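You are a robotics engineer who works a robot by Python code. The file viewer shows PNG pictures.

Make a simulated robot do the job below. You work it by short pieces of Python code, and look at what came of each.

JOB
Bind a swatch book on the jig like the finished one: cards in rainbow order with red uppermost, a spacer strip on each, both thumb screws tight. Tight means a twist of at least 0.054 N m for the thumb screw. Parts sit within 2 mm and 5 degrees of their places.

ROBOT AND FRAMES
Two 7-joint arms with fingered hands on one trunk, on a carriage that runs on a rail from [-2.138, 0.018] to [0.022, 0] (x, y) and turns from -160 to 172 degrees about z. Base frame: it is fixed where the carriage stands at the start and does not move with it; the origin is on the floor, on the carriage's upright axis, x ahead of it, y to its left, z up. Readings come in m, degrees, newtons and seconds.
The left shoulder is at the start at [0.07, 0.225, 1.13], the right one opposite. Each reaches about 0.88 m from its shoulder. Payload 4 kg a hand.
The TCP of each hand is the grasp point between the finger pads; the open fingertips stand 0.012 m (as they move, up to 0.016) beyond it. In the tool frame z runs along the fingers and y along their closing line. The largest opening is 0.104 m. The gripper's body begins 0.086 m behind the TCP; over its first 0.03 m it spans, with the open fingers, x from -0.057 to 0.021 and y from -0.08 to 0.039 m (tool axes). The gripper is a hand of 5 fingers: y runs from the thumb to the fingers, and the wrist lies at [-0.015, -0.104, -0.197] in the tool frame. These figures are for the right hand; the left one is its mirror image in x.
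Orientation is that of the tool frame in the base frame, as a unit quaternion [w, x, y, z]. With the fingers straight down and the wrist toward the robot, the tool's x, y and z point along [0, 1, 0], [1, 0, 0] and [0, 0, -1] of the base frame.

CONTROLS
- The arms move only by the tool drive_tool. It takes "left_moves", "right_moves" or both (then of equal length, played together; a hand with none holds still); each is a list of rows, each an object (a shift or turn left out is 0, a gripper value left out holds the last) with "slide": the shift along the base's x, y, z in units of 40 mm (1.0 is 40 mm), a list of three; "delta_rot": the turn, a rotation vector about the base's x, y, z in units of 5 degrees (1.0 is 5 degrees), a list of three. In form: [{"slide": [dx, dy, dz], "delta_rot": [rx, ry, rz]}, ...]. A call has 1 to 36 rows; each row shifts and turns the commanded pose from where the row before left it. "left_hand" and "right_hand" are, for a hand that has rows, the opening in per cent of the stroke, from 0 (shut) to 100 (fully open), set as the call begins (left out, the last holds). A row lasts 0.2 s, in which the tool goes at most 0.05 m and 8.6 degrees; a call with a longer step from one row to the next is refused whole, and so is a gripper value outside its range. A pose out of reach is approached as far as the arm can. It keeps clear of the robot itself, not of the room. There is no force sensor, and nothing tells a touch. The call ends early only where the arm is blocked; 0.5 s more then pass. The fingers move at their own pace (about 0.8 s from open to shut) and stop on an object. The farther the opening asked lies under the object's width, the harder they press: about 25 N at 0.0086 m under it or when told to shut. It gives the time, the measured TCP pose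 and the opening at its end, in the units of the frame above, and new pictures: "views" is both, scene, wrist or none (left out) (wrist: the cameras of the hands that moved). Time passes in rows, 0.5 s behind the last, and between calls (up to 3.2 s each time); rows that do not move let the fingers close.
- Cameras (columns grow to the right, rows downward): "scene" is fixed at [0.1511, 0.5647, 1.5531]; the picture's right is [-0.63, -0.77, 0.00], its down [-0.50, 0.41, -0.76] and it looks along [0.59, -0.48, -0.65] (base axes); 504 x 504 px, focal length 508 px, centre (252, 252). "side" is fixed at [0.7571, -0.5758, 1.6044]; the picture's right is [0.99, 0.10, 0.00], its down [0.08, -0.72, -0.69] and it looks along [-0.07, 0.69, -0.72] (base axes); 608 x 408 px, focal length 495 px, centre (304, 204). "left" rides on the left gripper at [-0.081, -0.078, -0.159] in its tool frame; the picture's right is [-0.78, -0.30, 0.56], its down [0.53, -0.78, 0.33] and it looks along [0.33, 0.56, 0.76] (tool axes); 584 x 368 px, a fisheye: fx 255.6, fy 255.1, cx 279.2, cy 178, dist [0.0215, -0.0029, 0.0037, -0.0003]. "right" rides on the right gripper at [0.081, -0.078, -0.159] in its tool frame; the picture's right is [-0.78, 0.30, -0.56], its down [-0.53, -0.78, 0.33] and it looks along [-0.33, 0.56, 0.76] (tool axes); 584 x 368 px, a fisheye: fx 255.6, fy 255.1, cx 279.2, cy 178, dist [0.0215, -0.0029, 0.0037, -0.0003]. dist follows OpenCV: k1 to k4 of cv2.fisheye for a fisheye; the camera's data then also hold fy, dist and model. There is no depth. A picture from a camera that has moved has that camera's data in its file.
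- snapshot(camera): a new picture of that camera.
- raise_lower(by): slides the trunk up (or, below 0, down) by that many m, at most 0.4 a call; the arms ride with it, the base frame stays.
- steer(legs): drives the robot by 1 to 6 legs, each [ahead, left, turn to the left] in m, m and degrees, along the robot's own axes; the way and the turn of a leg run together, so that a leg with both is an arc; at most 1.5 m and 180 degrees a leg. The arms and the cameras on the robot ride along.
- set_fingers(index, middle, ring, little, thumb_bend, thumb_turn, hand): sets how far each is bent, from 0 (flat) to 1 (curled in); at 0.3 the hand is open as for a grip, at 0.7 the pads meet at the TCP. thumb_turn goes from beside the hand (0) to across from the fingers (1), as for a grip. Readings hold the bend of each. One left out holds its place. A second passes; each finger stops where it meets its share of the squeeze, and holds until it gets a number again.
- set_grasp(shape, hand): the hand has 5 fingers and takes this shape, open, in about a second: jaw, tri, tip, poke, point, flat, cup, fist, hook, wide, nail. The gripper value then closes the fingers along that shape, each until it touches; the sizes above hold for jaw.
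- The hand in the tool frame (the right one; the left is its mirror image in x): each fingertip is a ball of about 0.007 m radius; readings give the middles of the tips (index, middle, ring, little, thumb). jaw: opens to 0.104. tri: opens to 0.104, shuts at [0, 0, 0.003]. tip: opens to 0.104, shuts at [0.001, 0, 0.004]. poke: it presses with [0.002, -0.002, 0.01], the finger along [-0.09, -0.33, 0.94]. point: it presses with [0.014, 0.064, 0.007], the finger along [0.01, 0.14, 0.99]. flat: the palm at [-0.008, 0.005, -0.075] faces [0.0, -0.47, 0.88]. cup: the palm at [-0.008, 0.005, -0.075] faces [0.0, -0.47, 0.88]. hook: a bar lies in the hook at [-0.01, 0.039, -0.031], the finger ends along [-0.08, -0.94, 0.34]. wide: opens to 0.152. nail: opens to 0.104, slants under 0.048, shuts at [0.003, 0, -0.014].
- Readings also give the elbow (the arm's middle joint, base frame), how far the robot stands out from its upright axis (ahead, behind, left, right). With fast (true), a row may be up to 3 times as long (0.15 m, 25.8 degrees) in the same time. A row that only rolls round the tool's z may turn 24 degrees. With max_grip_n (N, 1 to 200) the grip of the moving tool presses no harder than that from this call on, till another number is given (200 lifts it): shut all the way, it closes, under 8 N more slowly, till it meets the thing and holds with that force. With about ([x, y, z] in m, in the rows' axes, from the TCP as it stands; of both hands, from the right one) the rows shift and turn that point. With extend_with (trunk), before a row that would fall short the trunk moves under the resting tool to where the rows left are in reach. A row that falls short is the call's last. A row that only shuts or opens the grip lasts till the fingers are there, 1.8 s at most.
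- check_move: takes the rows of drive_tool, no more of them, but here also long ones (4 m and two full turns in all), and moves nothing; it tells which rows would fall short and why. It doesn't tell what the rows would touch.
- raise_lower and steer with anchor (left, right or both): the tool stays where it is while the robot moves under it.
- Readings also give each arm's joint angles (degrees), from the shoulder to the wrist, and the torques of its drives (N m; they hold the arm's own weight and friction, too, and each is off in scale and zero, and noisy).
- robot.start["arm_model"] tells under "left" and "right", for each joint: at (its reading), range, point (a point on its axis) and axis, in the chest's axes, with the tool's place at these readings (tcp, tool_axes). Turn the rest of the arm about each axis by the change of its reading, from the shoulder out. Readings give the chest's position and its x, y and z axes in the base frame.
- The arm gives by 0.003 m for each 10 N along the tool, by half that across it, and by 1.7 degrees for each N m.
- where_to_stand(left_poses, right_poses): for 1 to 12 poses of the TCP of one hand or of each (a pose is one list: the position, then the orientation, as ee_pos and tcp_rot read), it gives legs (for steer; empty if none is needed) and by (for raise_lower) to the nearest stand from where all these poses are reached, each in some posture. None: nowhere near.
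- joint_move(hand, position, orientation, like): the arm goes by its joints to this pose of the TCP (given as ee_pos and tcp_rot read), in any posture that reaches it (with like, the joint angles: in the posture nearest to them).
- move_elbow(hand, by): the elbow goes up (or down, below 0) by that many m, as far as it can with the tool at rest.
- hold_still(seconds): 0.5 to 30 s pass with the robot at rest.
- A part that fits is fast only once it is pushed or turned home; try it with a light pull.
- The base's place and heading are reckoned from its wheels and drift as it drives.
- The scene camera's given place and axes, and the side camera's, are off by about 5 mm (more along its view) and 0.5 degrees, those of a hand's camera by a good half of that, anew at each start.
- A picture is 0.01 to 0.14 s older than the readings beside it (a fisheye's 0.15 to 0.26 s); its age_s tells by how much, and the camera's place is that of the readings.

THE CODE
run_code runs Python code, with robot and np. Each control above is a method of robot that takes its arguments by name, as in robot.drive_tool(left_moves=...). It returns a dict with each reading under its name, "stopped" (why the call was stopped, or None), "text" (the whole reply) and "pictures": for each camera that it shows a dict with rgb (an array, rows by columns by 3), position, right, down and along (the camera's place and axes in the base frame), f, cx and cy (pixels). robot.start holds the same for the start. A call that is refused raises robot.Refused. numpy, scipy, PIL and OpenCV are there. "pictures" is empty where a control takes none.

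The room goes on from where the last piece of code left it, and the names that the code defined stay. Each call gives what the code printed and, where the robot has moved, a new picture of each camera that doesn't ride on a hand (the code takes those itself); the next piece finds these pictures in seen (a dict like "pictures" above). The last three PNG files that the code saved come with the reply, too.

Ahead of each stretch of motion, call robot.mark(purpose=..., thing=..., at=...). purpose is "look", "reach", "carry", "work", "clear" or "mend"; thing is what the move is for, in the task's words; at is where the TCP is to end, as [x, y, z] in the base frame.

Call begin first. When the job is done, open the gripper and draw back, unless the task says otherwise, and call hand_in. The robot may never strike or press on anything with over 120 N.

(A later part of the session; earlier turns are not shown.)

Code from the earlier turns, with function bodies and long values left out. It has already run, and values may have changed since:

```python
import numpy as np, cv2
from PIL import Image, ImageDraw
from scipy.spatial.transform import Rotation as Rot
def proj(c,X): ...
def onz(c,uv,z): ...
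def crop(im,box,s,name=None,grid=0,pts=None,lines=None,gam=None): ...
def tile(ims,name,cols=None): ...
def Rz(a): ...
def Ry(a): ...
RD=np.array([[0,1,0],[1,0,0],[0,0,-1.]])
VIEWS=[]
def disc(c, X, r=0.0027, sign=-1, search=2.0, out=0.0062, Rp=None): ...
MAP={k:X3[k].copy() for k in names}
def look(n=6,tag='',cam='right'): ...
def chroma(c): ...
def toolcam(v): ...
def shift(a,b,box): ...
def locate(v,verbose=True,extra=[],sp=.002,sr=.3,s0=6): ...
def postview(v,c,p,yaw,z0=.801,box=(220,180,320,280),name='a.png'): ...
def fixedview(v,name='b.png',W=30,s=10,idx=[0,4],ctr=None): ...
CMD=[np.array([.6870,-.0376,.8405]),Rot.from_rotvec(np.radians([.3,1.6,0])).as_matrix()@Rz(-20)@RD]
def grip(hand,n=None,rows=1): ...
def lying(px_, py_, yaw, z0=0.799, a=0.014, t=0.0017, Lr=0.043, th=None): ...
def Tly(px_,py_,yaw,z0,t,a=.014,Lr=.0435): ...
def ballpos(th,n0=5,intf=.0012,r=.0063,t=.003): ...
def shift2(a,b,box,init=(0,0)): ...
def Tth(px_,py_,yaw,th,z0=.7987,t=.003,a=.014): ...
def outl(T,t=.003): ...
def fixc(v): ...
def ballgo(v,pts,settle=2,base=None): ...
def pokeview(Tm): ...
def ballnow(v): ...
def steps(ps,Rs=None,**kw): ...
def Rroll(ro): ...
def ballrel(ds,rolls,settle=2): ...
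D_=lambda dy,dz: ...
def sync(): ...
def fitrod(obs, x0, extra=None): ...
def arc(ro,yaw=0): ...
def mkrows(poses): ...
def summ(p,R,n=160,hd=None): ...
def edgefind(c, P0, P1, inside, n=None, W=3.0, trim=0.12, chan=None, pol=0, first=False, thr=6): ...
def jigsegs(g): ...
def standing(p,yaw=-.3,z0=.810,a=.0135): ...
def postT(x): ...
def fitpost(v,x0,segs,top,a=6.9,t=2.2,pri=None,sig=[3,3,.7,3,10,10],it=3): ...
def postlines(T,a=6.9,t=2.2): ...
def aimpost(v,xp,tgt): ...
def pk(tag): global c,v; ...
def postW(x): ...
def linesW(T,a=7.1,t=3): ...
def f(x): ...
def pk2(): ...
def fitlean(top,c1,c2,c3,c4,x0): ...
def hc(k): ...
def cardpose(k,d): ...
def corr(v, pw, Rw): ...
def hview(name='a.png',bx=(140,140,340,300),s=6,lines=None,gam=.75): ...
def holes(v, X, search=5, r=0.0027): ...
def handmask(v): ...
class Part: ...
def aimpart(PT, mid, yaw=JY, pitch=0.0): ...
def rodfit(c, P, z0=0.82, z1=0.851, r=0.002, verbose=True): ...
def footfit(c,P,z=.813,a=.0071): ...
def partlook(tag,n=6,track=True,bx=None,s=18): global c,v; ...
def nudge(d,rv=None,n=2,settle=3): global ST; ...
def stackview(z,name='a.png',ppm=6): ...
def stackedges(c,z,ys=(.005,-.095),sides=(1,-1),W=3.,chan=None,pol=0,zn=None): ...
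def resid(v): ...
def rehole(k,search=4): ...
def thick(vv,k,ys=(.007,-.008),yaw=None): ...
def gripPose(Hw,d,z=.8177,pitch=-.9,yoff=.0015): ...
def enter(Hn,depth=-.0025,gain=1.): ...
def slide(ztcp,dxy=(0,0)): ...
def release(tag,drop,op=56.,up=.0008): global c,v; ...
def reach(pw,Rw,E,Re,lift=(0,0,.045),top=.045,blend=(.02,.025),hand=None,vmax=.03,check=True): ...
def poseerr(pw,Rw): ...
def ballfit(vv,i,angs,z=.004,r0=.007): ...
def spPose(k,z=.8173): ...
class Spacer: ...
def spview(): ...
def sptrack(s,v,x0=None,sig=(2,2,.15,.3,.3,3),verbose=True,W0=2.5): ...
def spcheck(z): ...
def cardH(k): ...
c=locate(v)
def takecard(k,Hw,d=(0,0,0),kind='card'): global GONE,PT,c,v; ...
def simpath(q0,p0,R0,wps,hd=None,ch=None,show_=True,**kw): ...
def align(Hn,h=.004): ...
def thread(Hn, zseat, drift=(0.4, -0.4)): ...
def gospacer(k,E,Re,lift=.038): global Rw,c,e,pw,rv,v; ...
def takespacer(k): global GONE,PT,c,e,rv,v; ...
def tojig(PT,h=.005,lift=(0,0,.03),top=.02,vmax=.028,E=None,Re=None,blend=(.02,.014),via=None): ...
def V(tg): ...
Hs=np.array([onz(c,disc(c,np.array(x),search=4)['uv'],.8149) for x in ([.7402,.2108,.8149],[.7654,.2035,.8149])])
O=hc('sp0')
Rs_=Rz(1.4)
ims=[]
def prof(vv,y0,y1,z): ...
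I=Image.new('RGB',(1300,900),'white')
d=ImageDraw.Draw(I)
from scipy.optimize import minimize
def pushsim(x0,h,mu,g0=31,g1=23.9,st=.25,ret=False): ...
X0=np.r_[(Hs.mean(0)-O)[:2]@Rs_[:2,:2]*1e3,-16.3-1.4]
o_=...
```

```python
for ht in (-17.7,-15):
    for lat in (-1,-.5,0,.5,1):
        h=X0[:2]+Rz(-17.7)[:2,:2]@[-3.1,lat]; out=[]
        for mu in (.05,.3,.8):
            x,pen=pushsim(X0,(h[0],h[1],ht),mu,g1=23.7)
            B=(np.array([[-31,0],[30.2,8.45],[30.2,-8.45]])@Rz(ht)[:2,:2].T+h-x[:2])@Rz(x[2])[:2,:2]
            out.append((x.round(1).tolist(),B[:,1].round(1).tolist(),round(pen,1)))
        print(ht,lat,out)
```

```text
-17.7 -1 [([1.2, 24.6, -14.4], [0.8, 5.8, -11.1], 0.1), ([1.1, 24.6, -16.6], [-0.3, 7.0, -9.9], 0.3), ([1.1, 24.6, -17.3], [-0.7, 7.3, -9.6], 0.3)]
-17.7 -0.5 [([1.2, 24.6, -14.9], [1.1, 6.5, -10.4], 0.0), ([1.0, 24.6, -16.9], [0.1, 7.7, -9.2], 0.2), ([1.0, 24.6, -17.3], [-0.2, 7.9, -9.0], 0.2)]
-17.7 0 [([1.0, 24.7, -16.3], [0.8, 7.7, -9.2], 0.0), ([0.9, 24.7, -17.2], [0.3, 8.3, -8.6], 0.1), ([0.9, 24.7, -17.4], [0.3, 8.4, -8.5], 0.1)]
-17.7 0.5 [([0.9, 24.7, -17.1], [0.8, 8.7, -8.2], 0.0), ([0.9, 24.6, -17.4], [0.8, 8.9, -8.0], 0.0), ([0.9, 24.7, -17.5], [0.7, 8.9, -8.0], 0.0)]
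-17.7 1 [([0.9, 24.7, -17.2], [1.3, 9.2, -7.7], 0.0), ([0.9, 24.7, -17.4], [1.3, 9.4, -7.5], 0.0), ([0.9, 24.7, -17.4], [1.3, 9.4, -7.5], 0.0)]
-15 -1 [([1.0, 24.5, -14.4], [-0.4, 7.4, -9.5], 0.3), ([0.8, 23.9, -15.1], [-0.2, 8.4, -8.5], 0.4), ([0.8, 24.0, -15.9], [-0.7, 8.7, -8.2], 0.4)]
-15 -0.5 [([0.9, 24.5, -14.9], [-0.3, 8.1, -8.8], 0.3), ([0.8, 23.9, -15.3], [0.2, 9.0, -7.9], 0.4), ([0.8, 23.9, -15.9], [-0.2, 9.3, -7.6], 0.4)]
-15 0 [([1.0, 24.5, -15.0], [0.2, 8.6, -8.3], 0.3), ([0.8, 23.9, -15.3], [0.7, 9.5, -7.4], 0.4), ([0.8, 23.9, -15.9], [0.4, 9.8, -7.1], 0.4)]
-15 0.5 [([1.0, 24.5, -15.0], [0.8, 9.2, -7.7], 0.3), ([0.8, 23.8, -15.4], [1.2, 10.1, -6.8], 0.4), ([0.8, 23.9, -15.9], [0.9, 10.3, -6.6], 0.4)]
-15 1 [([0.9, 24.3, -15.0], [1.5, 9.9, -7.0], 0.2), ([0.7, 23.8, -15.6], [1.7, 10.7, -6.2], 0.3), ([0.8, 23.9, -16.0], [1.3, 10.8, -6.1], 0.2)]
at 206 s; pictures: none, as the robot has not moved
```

```python
MAP['sp1_a'],MAP['sp1_b']=Hs[0],Hs[1]
yw=-16.3; Rw=Rz(yw)@Ry(-.9)@RD; pw=Hs.mean(0)+Rz(yw)@[-3.0e-3-1.2e-3,1.5e-3,0]; pw[2]=.8179
robot.mark(purpose='mend',thing='spacer strip',at=[float(x) for x in pw])
wps=[(CMD[0]+[0,.006,.012],None),(pw+[0,0,.045],Rw),(pw,Rw)]
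o=simpath(ST['right_joint angles'],CMD[0],CMD[1],wps,vmax=.03,blend=(.02,.025))
r=reach(pw,Rw,(.8,2.2,-1.1),(0,.15,-.1),lift=(0,.006,.012),top=.045,hand=60)
v=look(6,'sp1b_down'); c=locate(v); e,rv=poseerr(pw,Rw); hview(bx=(200,150,340,290),s=7)
print('spacer holes in tool',((Hs-v['ptrue'])@v['Rtrue']*1e3).round(2))
```

```text
[0.735 0.125 0.869] [  23.  107.  -28.  112. -115.   76.  -93.] [ 0.54 -0.19  1.11] 0.0000
[0.738 0.145 0.871] [  17.   98.  -16.  109. -120.   86.  -93.] [ 0.56 -0.18  1.07] 0.0000
[0.742 0.171 0.868] [  28.   75.  -10.  105. -139.  108. -102.] [ 0.57 -0.12  0.95] 0.0000
[0.747 0.196 0.863] [  39.   67.  -17.  100. -147.  113. -102.] [ 0.58 -0.08  0.93] 0.0000
[0.749 0.21  0.842] [  40.   64.  -20.   97. -150.  113. -100.] [ 0.58 -0.06  0.91] 0.0000
[0.749 0.21  0.825] [  37.   64.  -20.   97. -150.  111.  -99.] [ 0.57 -0.07  0.91] 0.0000
[0.749 0.21  0.818] [  36.   64.  -20.   97. -150.  110.  -98.] [ 0.57 -0.07  0.91] 0.0000
t 208.3 stopped None tcp [0.7488, 0.2089, 0.8201] rotv [  0.08  -0.89 -16.42] w 0.06 tri
  q [45.2, 70.8, -35.5, 97.5, -141.1, 105.6, -90.7] elbow [0.5837, -0.0841, 0.9497] chest [0.0204, 0.0005, 1.0238] base [0.0236, 0.0014, 64.3]
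  bend [0.46, 0.46, 0.95, 0.96, 0.47, 1.0] tips [[0.0087, 0.0386, 0.0044], [-0.0077, 0.038, 0.003], [-0.025, -0.0065, -0.0547], [-0.0355, -0.0093, -0.0619], [0.0005, -0.0383, 0.0036]]
  tq [9.49, 6.9, 10.15, 4.06, -0.89, 0.06, -0.03]
  rows 9 err mm [0.5 1.4 1.1] deg [ 0.21  0.12 -0.22]
pnp n 14 d mm [ 0.12  1.88 -1.51] deg [-0.03 -0.14  0.01] rms 0.21
true tcp [0.7489 0.2107 0.8185] true-cmd [ 0.58  3.18 -0.52] [ 0.25  0.06 -0.06] read-cmd [0.05 1.36 0.81]
pose err mm [-0.22  0.98  0.58] deg [ 0.25 -0.09  0.04]
tips [[0.79, 0.2064, 0.8148], [0.7848, 0.1908, 0.8161], [0.7139, 0.2201, 0.8143]]
spacer holes in tool [[-2.38 -8.35  3.43]
 [-2.4  17.61  3.85]]
at 208 s; pictures: scene, side, a.png
```

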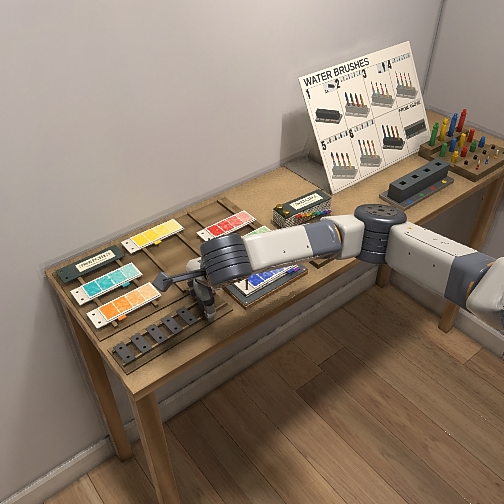

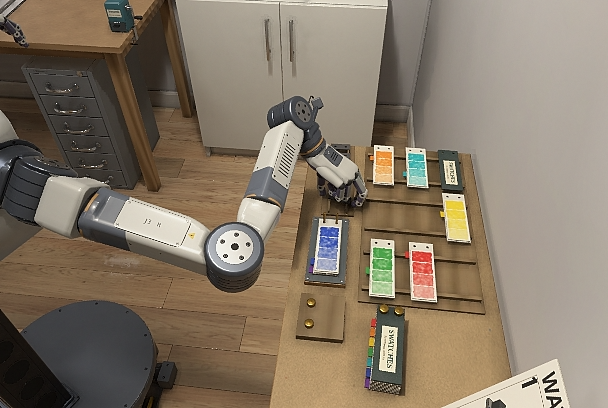

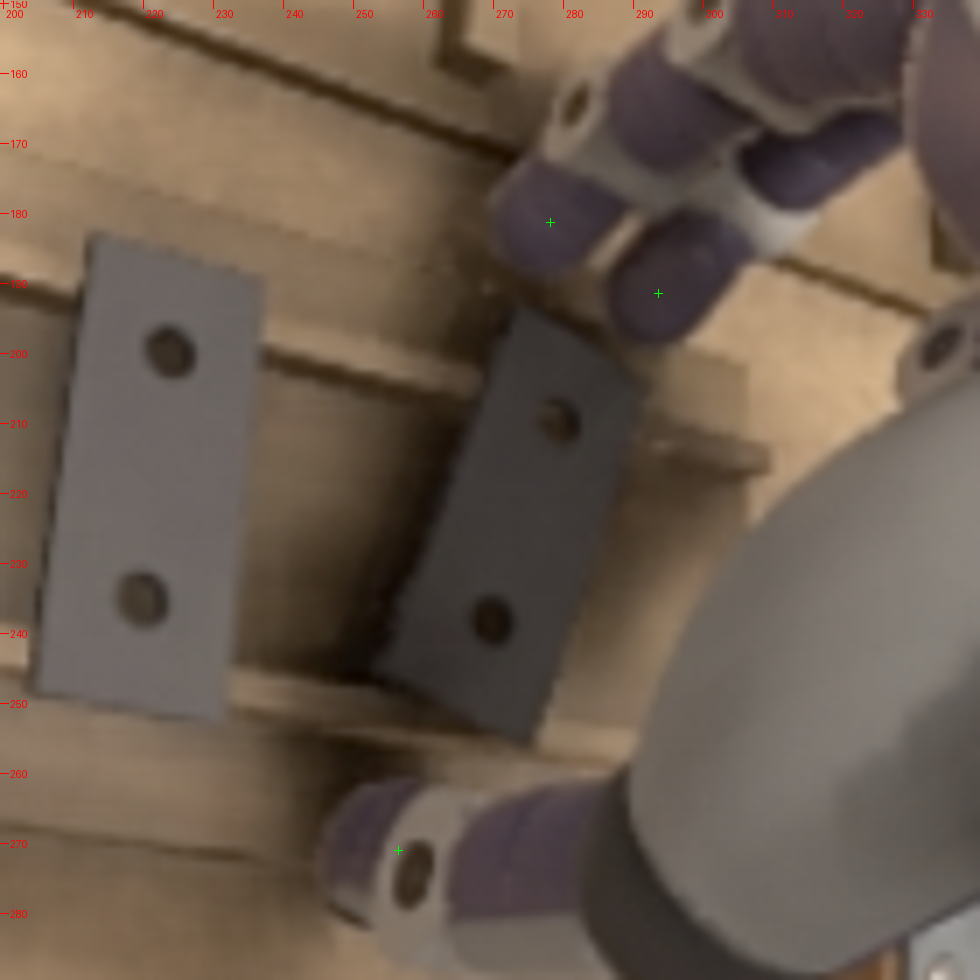

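```python
r=nudge([0,-.9,-.25],n=1,settle=3)
v=look(6,'sp1b_down2'); c=locate(v); e,rv=poseerr(pw,Rw)
print('spacer holes in tool',((Hs-v['ptrue'])@v['Rtrue']*1e3).round(2))
PT=Spacer(v,'sp1'); PT.track(v); spview()
```

```text
t 209.2 None q [45.0, 71.0, -35.4, 97.7, -141.0, 105.6, -90.5] tq [10.77, 6.88, 9.62, 3.08, -0.93, 0.16, -0.01] w 0.06 err [-0.1  1.6  0.6]
pnp n 15 d mm [-0.06  1.44 -2.19] deg [ 0.12 -0.09  0.04] rms 0.1
true tcp [0.7482 0.2096 0.8176] true-cmd [-0.06  3.   -1.11] [ 0.28  0.07 -0.08] read-cmd [-0.31  1.2   1.2 ]
pose err mm [-0.86 -0.1  -0.26] deg [ 0.28 -0.08  0.02]
spacer holes in tool [[-1.17 -8.03  2.61]
 [-1.19 17.93  3.02]]
track [ 0.17 -0.25  0.01  0.02  0.02 -0.08  0.11] n 7 48 rms 0.32 holes(tool mm) [[-1.02, -8.29, 2.62], [-0.99, 17.71, 3.03]]
at 209 s; pictures: scene, side, a.png
```

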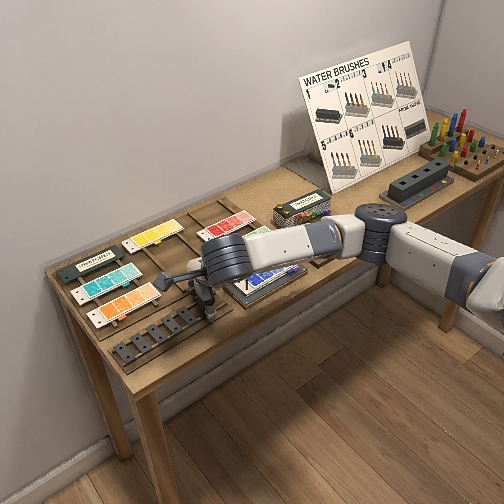

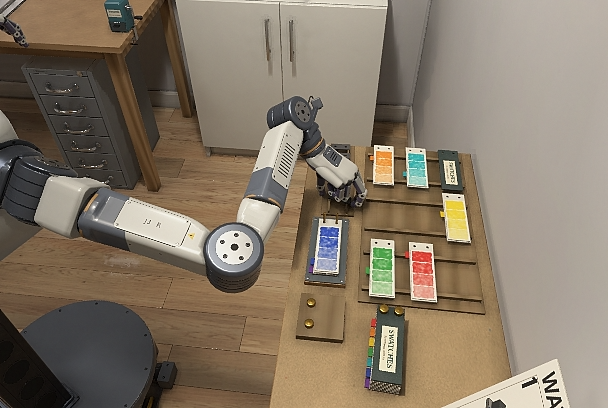

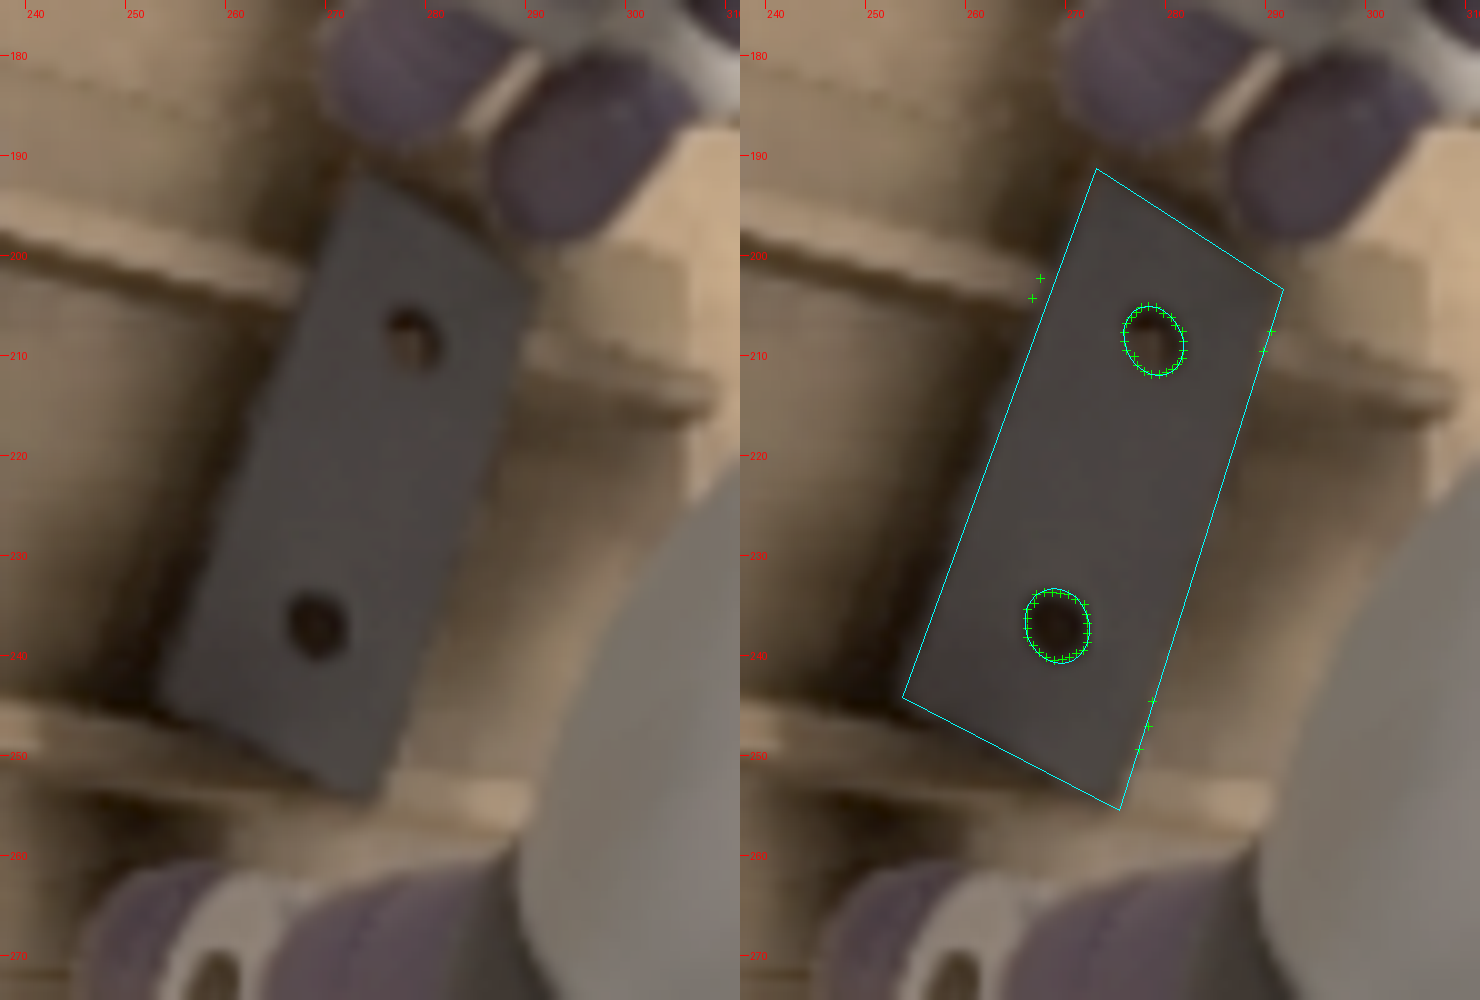

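```python
r=steps([CMD[0]]*4,right_hand=40.,max_grip_n=3.5)
v=look(6,'sp1b_grip'); c=locate(v); e,rv=poseerr(pw,Rw); PT=Spacer(v,'sp1'); PT.track(v,x0=[0,-3.3,0,0,0,0],sig=(3,6,.15,.3,.3,5)); spview()
```

```text
t 210.8 stopped None tcp [0.7483, 0.2082, 0.8193] rotv [  0.08  -0.89 -16.42] w 0.0443 tri
  q [45.0, 71.0, -35.4, 97.7, -141.0, 105.5, -90.5] elbow [0.5825, -0.086, 0.9503] chest [0.0204, 0.0005, 1.0238] base [0.0236, 0.0014, 64.3]
  bend [0.54, 0.53, 0.99, 1.0, 0.52, 1.0] tips [[0.0092, 0.0276, 0.004], [-0.0079, 0.0289, 0.0041], [-0.0249, -0.0059, -0.0608], [-0.0376, -0.0067, -0.0663], [-0.0006, -0.0307, 0.0033]]
  tq [10.09, 7.09, 9.97, 4.67, -0.84, 0.08, 0.02]
err [0.  1.6 0.6]
pnp n 15 d mm [-0.09  1.45 -2.23] deg [ 0.11 -0.09  0.03] rms 0.09
true tcp [0.7483 0.2096 0.8177] true-cmd [-0.01  3.   -1.05] [ 0.28  0.07 -0.08] read-cmd [-0.22  1.22  1.28]
pose err mm [-0.81 -0.1  -0.2 ] deg [ 0.28 -0.08  0.02]
track [-0.71 -3.71 -0.   -0.05  0.04 -4.44 -0.02] n 8 48 rms 0.68 holes(tool mm) [[-2.52, -11.69, 2.67], [-0.52, 14.23, 3.06]]
at 211 s; pictures: scene, side, a.png
```

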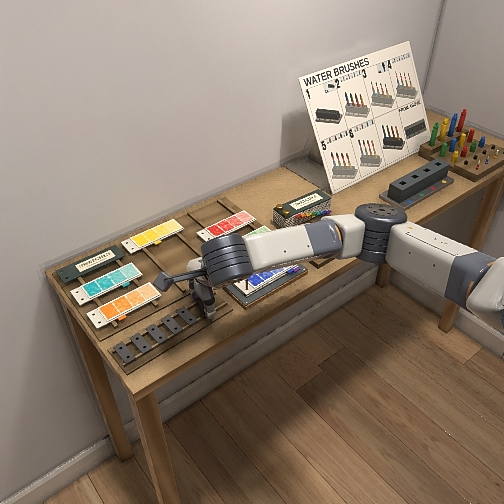

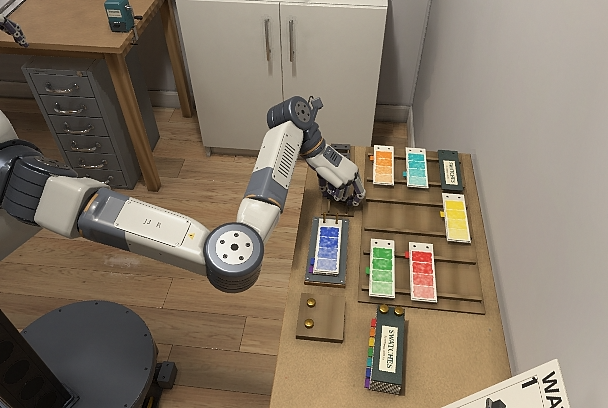

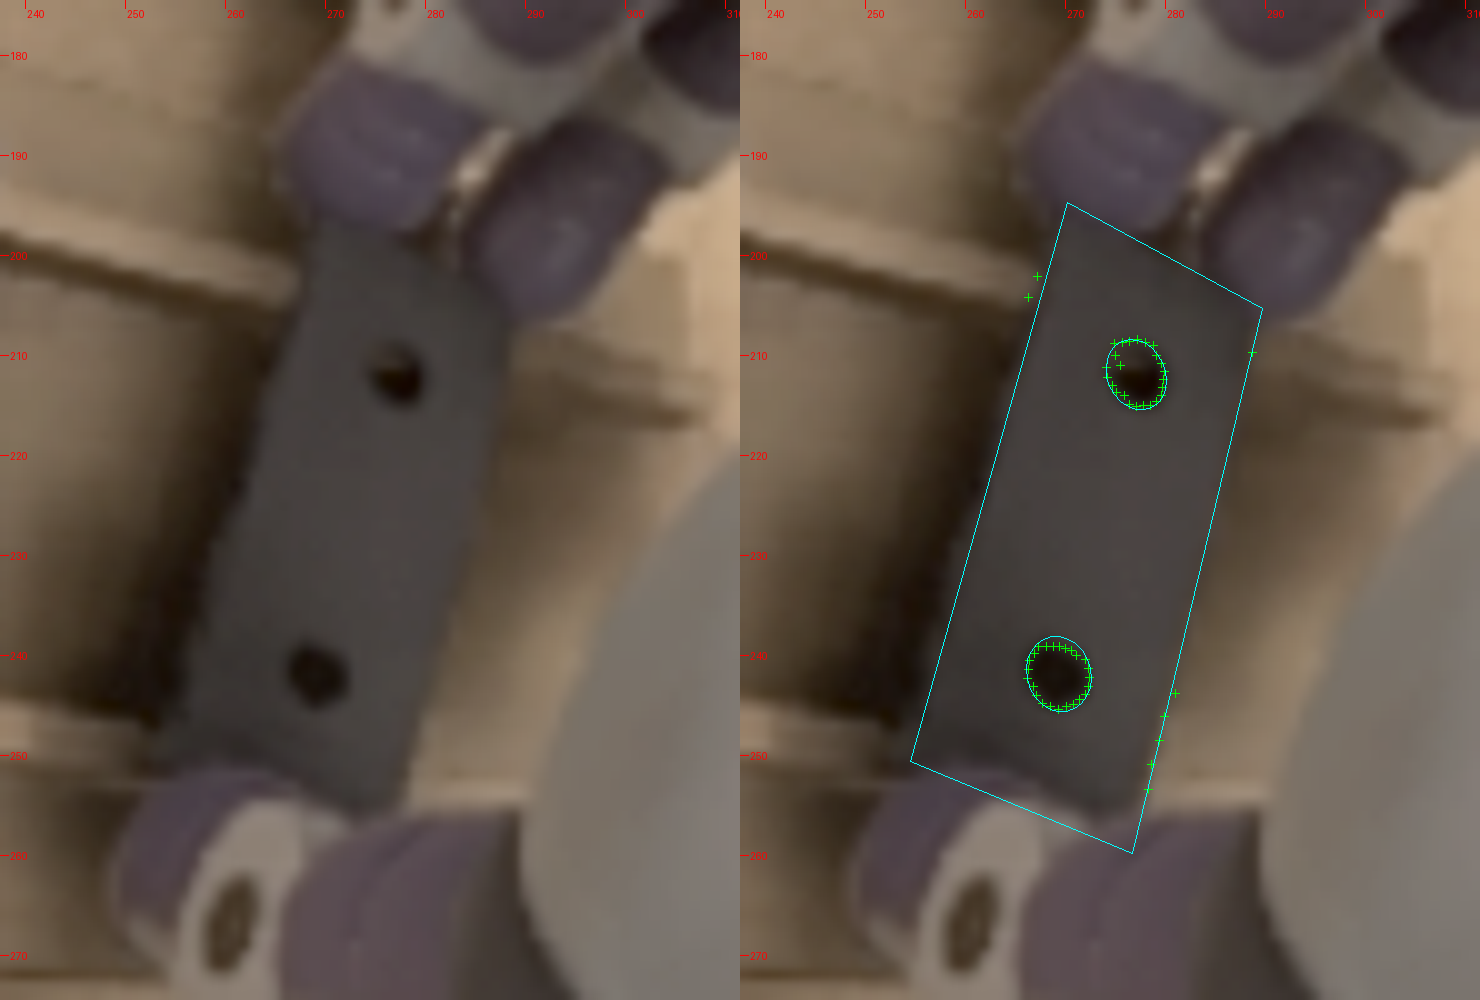

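```python
Hs=v['ptrue']+PT.holes()@v['Rtrue'].T; Hs[:,2]=.8149; yw=np.degrees(np.arctan2(*(Hs[1]-Hs[0])[1::-1])); cx=((Hs.mean(0)-O)@Rs_)[0]*1e3; print(Hs,yw,cx)
MAP['sp1_a'],MAP['sp1_b']=Hs[0],Hs[1]
Rw=Rz(yw)@Ry(-.9)@RD; pw=Hs.mean(0)+Rz(yw)@[(1.15-cx)*1e-3-1.2e-3,1.3e-3,0]; pw[2]=.8179
pn,Rn=corr(v,pw,Rw); print((pn-CMD[0])*1e3)
r=steps([CMD[0],CMD[0]*.5+pn*.5,pn,pn,pn,pn],Rs=[CMD[1],Rot.from_rotvec(.5*Rot.from_matrix(Rn@CMD[1].T).as_rotvec()).as_matrix()@CMD[1]]+[Rn]*4,right_hand=54.)
v=look(6,'sp1c_down'); c=locate(v); e,rv=poseerr(pw,Rw)
PT=Spacer(v,'sp1'); PT.track(v); spview()
```

```text
[[0.73639553 0.21047136 0.8149    ]
 [0.76183978 0.20512448 0.8149    ]] -11.867515060683028 0.4959427517600422
[ 0.56952086 -0.42954402  0.20022608]
t 212.8 stopped None tcp [0.7504, 0.2078, 0.8195] rotv [ -0.08  -0.89 -12.02] w 0.0567 tri
  q [43.8, 72.9, -35.2, 98.9, -139.6, 102.1, -93.2] elbow [0.584, -0.0949, 0.9543] chest [0.0204, 0.0005, 1.0238] base [0.0236, 0.0014, 64.3]
  bend [0.48, 0.48, 0.95, 0.96, 0.48, 1.0] tips [[0.0093, 0.0345, 0.0042], [-0.0082, 0.0353, 0.0042], [-0.0251, -0.007, -0.0552], [-0.0362, -0.0076, -0.0619], [-0.0001, -0.0357, 0.0035]]
  tq [9.35, 7.4, 10.01, 3.85, -0.9, 0.18, -0.01]
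err [1.5 1.6 0.5]
pnp n 16 d mm [-0.19  1.39 -1.42] deg [ 0.07 -0.07 -0.04] rms 0.19
true tcp [0.749  0.2087 0.8175] true-cmd [ 0.11  2.55 -1.4 ] [ 0.46  0.05 -0.2 ] read-cmd [0.16 1.   0.06]
pose err mm [ 0.12 -0.46 -0.35] deg [ 0.17 -0.01 -0.12]
track [-0.11 -0.37  0.   -0.05  0.04  0.89  0.14] n 10 48 rms 0.57 holes(tool mm) [[-0.82, -13.08, 2.46], [-1.17, 12.91, 2.84]]
at 213 s; pictures: scene, side, a.png
```

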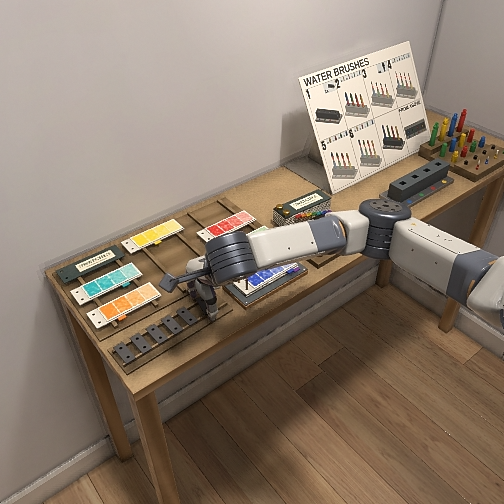

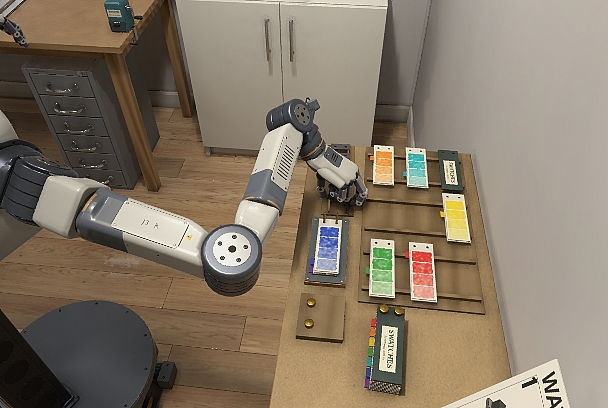

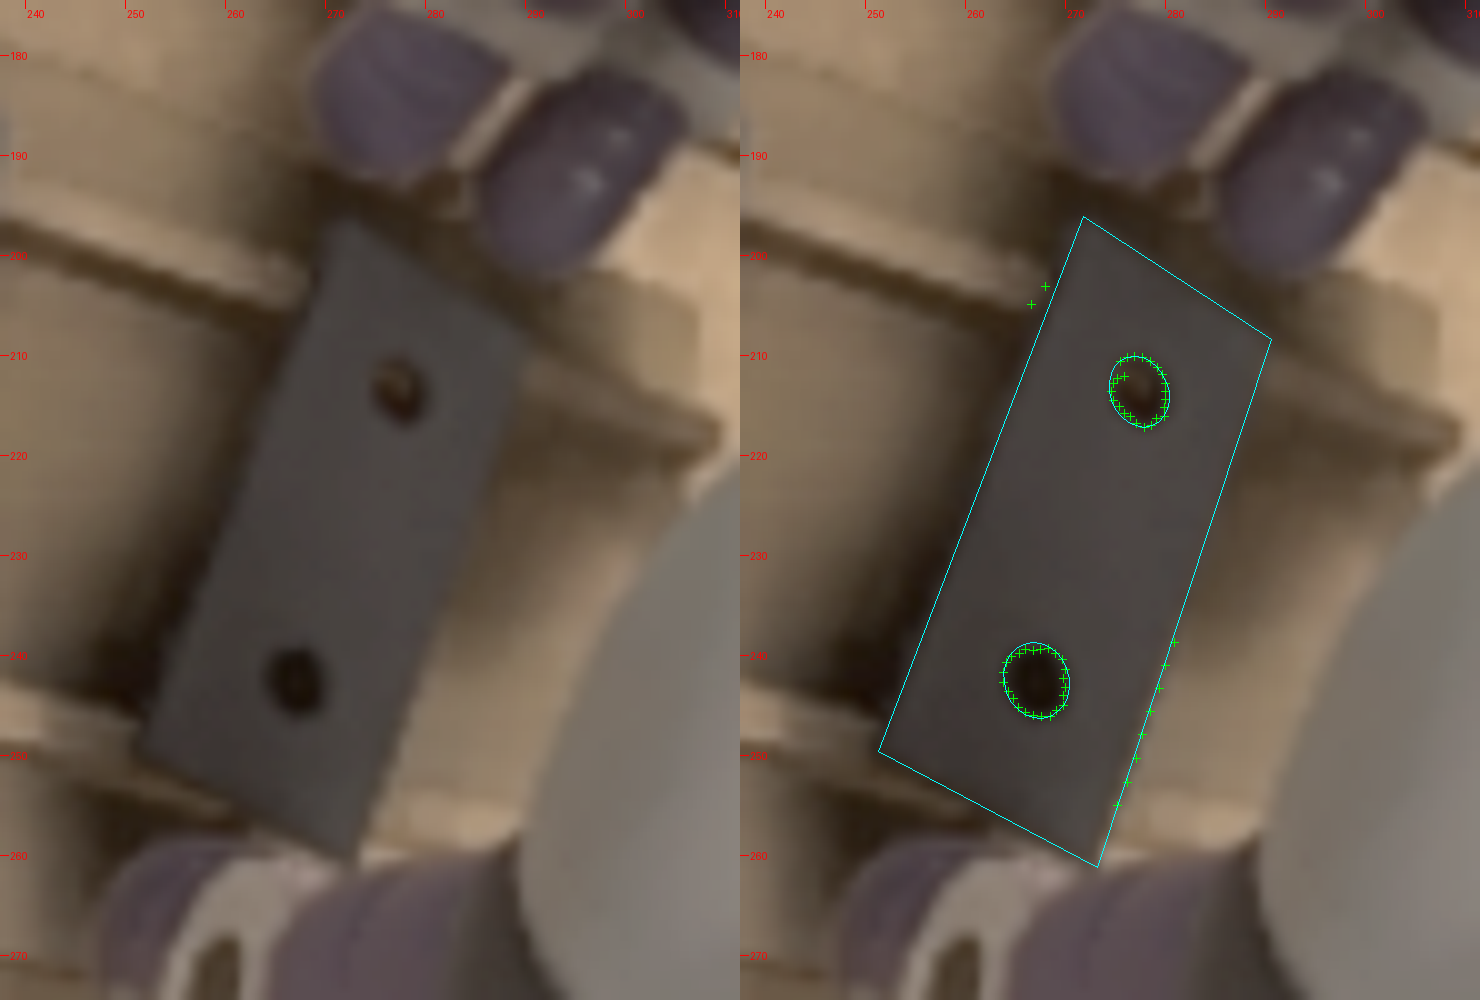

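```python
x1=PT.x.copy()
r=steps([CMD[0]+[0,0,.00015]]*3,right_hand=40.,max_grip_n=3.5)
v=look(6,'sp1c_grip'); c=locate(v); e,rv=poseerr(pw,Rw); PT=Spacer(v,'sp1'); PT.track(v,x0=[0,.8,0,0,0,0],sig=(3,6,.15,.3,.3,5)); spview()
```

```text
t 214.1 stopped None tcp [0.7505, 0.2077, 0.8196] rotv [ -0.08  -0.89 -12.02] w 0.0441 tri
  q [43.8, 72.9, -35.2, 98.9, -139.6, 102.1, -93.2] elbow [0.584, -0.0949, 0.9543] chest [0.0203, 0.0005, 1.0238] base [0.0236, 0.0014, 64.3]
  bend [0.54, 0.53, 0.99, 0.99, 0.52, 1.0] tips [[0.0094, 0.028, 0.004], [-0.009, 0.0294, 0.004], [-0.0246, -0.0074, -0.061], [-0.0357, -0.007, -0.0656], [0.0009, -0.031, 0.0025]]
  tq [9.71, 6.84, 9.33, 3.77, -0.85, 0.12, 0.0]
err [1.6 1.5 0.5]
pnp n 16 d mm [-0.32  1.39 -1.55] deg [ 0.08 -0.08 -0.05] rms 0.18
true tcp [0.7489 0.2086 0.8175] true-cmd [ 0.08  2.41 -1.56] [ 0.46  0.04 -0.23] read-cmd [0.25 0.84 0.04]
pose err mm [ 0.08 -0.59 -0.36] deg [ 0.17 -0.03 -0.15]
track [-0.45  0.76 -0.01 -0.1   0.02 -0.75 -0.25] n 7 48 rms 0.50 holes(tool mm) [[-1.4, -11.92, 2.45], [-0.99, 14.07, 2.81]]
at 214 s; pictures: scene, side, a.png
```

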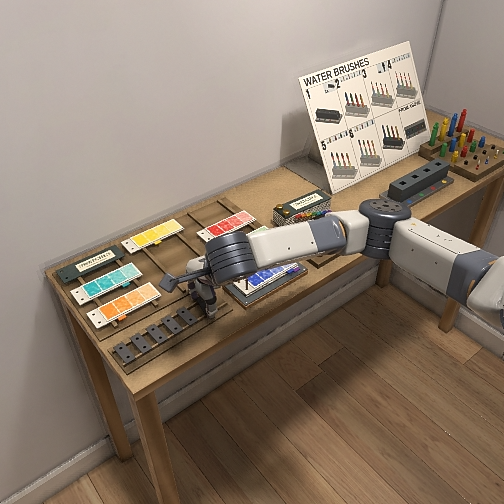

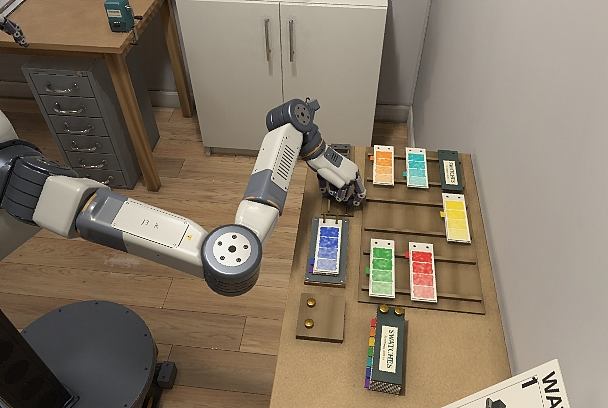

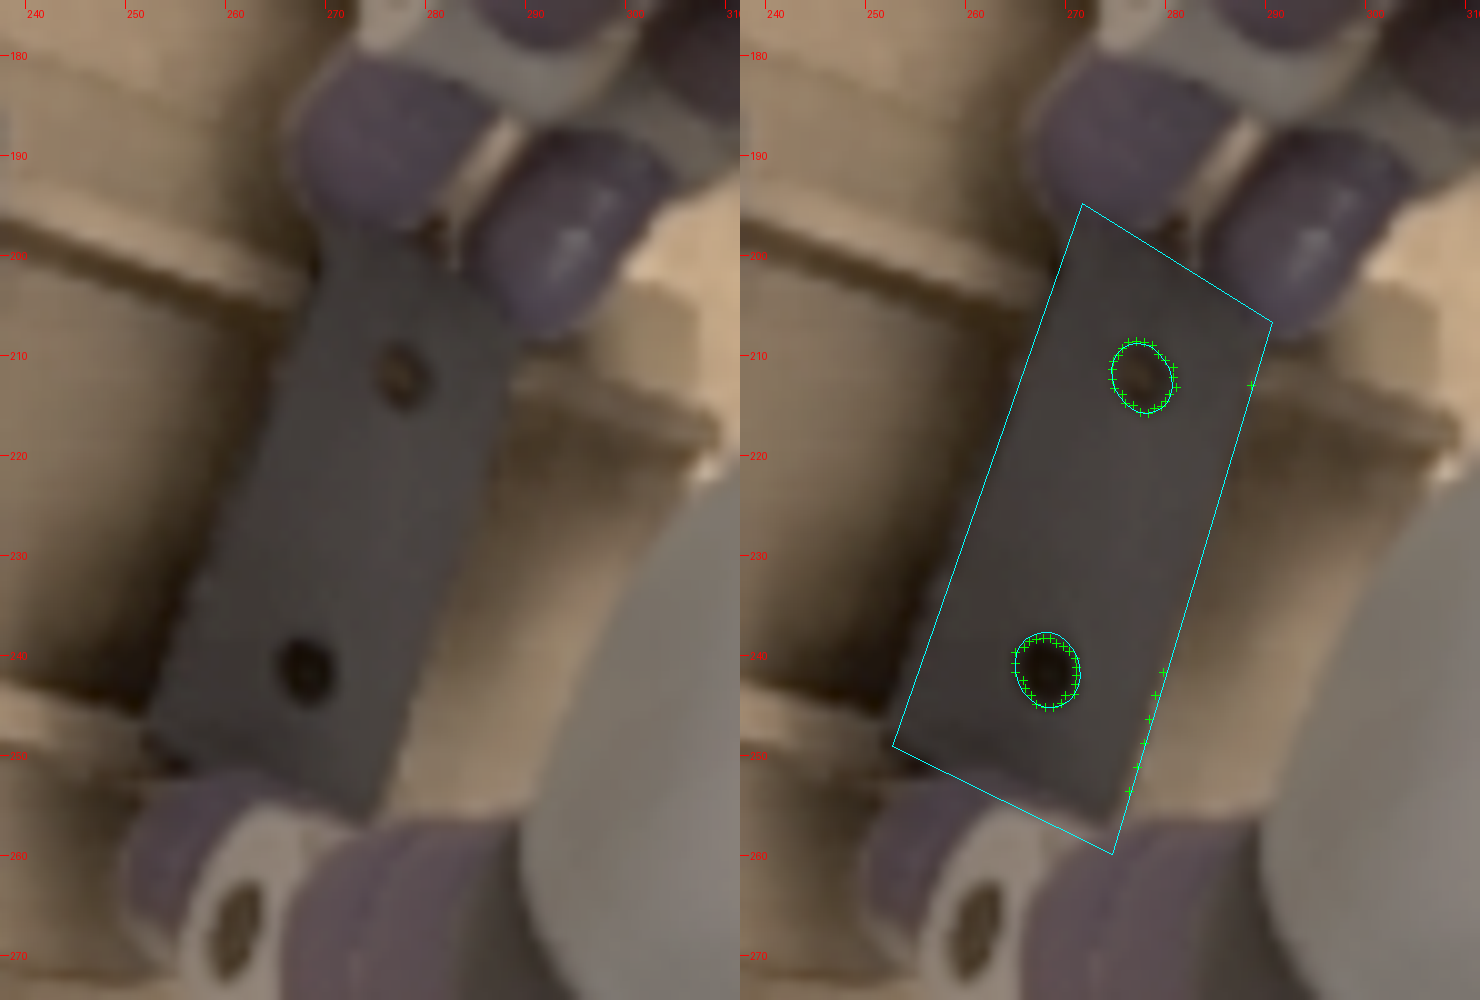

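```python
robot.mark(purpose='carry',thing='spacer strip',at=[0.735,0.122,0.829])
p=CMD[0].copy(); R0=CMD[1]; PT.xp=PT.x.copy()
r=steps([p+[0,0,z] for z in (.002,.005,.008,.011,.012,.012,.012)],Rs=[Rz(a)@R0 for a in (1,4,8,11,12,12,12)])
v=look(6,'sp1c_lift'); c=locate(v); PT.track(v); spview()
```

```text
t 215.6 stopped None tcp [0.7498, 0.2072, 0.832] rotv [-0.41 -1.05  0.32] w 0.0437 tri
  q [42.1, 78.1, -34.3, 101.6, -134.9, 93.3, -102.4] elbow [0.5819, -0.1168, 0.9733] chest [0.0204, 0.0004, 1.0238] base [0.0236, 0.0014, 64.3]
  bend [0.53, 0.53, 0.99, 1.0, 0.53, 1.0] tips [[0.008, 0.0288, 0.004], [-0.009, 0.0294, 0.004], [-0.0251, -0.006, -0.061], [-0.0369, -0.0073, -0.0666], [0.0009, -0.031, 0.0025]]
  tq [8.8, 7.83, 10.28, 3.37, -0.85, 0.08, 0.04]
err [0.9 1.  0.9]
pnp n 17 d mm [-0.58  1.82 -2.29] deg [ 0.09 -0.07 -0.37] rms 0.15
true tcp [0.7489 0.2083 0.8296] true-cmd [ 0.06  2.14 -1.52] [ 0.14  0.02 -0.28] read-cmd [0.99 0.59 0.8 ]
track [-0.03  0.82 -0.02 -0.2   0.06  0.82 -0.09] n 16 48 rms 0.58 holes(tool mm) [[-0.63, -11.89, 2.46], [-0.93, 14.1, 2.78]]
at 216 s; pictures: scene, side, a.png
```

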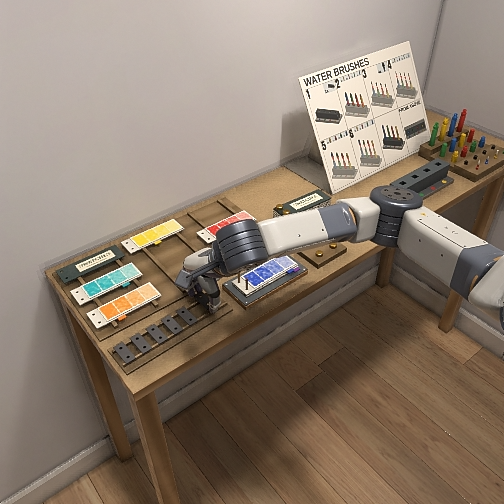

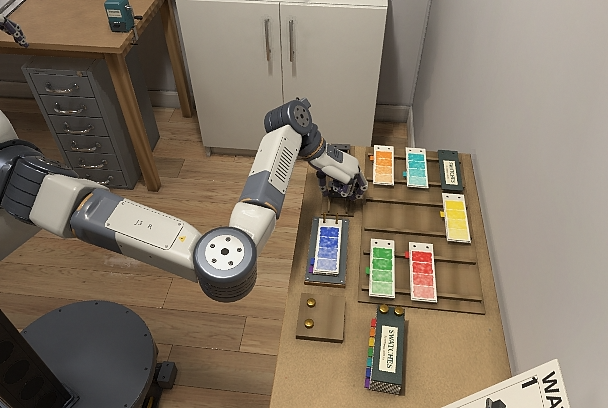

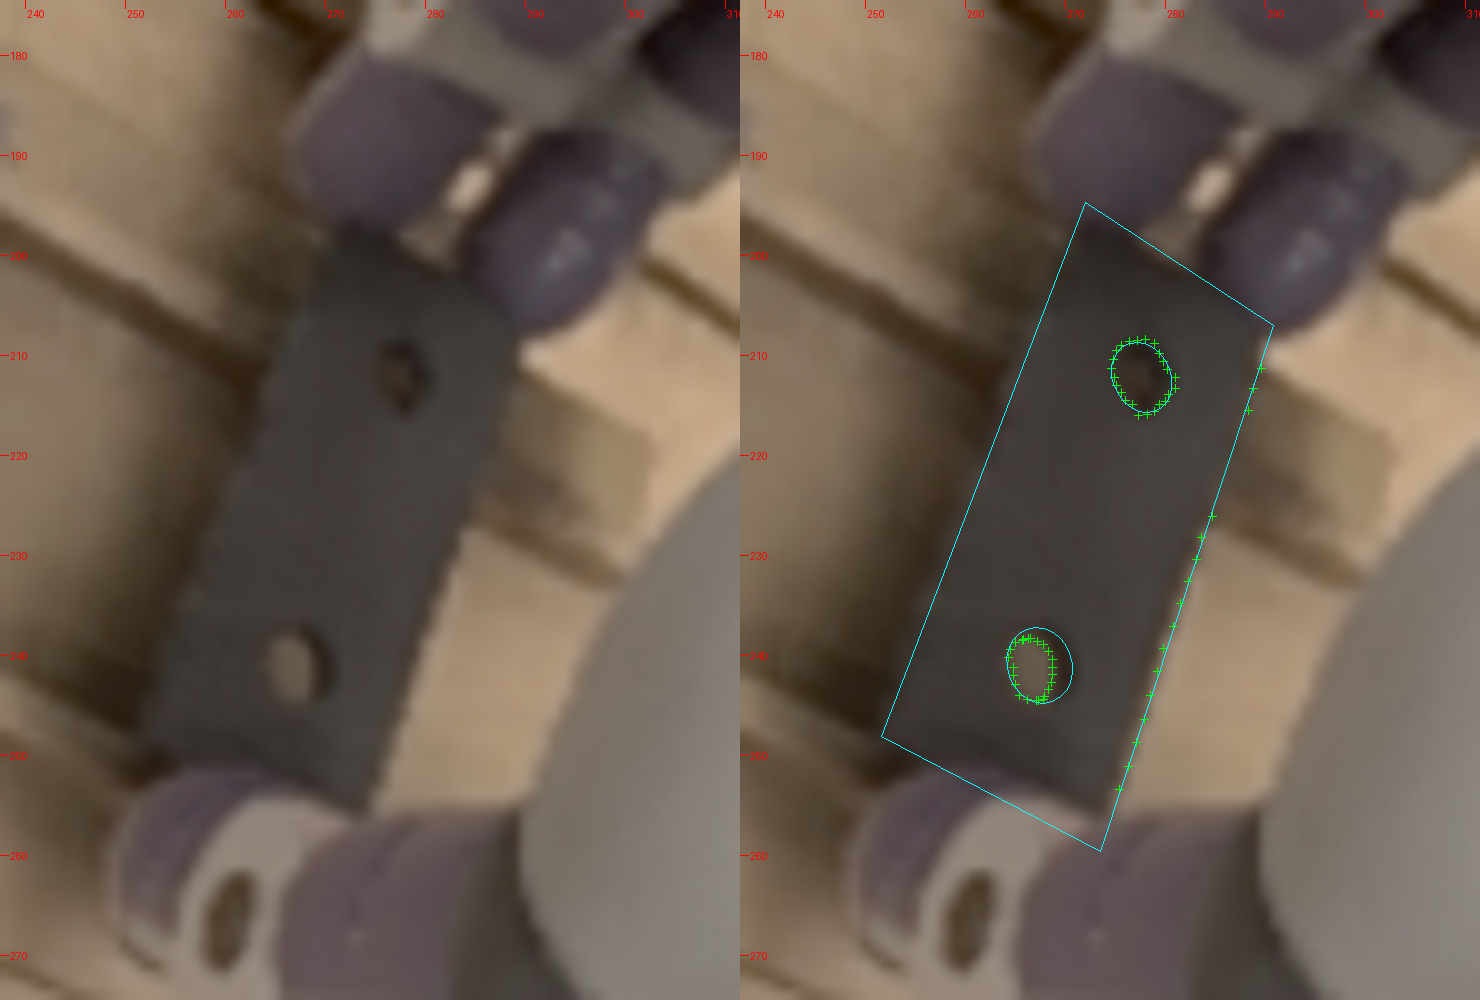

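```python
PT.xp=PT.x.copy(); XG=PT.x.copy()
r=tojig(PT,lift=(-.002,-.015,.042),top=.015,E=np.array([.0009,.002,-.0012]),Re=[.2,.2,-.1],blend=(.025,.012),vmax=.018)
Hn=partlook('sp1_al2')
```

```text
margins [105.  44. 106.  31.  30.  20.  68.] end [  39.  103.  -41.  113. -119.   79.  -97.] elbow [ 0.54 -0.2   1.08] min elbow z 0.98
t 217.9 stopped None tcp [0.7341, 0.1219, 0.8653] rotv [ 0.08 -0.89  0.16] w 0.0437 tri
  q [38.4, 102.3, -39.6, 112.4, -118.9, 79.6, -96.8] elbow [0.5443, -0.2049, 1.078] chest [0.0203, 0.0005, 1.0238] base [0.0236, 0.0014, 64.3]
  bend [0.53, 0.53, 0.99, 1.0, 0.53, 1.0] tips [[0.0082, 0.0284, 0.0046], [-0.009, 0.0294, 0.004], [-0.0251, -0.006, -0.061], [-0.0369, -0.0073, -0.0666], [-0.0007, -0.0315, 0.0027]]
  tq [4.54, 7.53, 10.62, 0.59, -0.9, 0.2, -0.05]
  rows 11 err mm [-0.4  1.8  2.8] deg [ 0.18  0.01 -0.32]
pnp n 19 d mm [ 0.48  0.97 -1.04] deg [-0.01  0.09 -0.08] rms 0.26
true tcp [0.7347 0.1223 0.8635] true-cmd [0.15 2.2  0.95] [ 0.18  0.23 -0.24] read-cmd [0.05 1.38 2.1 ]
track [-0.41  0.57 -0.03 -0.23  0.06  0.09  0.05] n 33 45 rms 0.55 holes(tool mm) [[-1.17, -12.13, 2.47], [-1.14, 13.87, 2.77]]
holes-posts mm [[-0.84, -0.32, 7.15], [-1.14, -0.03, 7.15]] mean [-0.99 -0.18  7.15] rot [-0.03 -0.    0.31]
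at 218 s; pictures: scene, side, a.png
```

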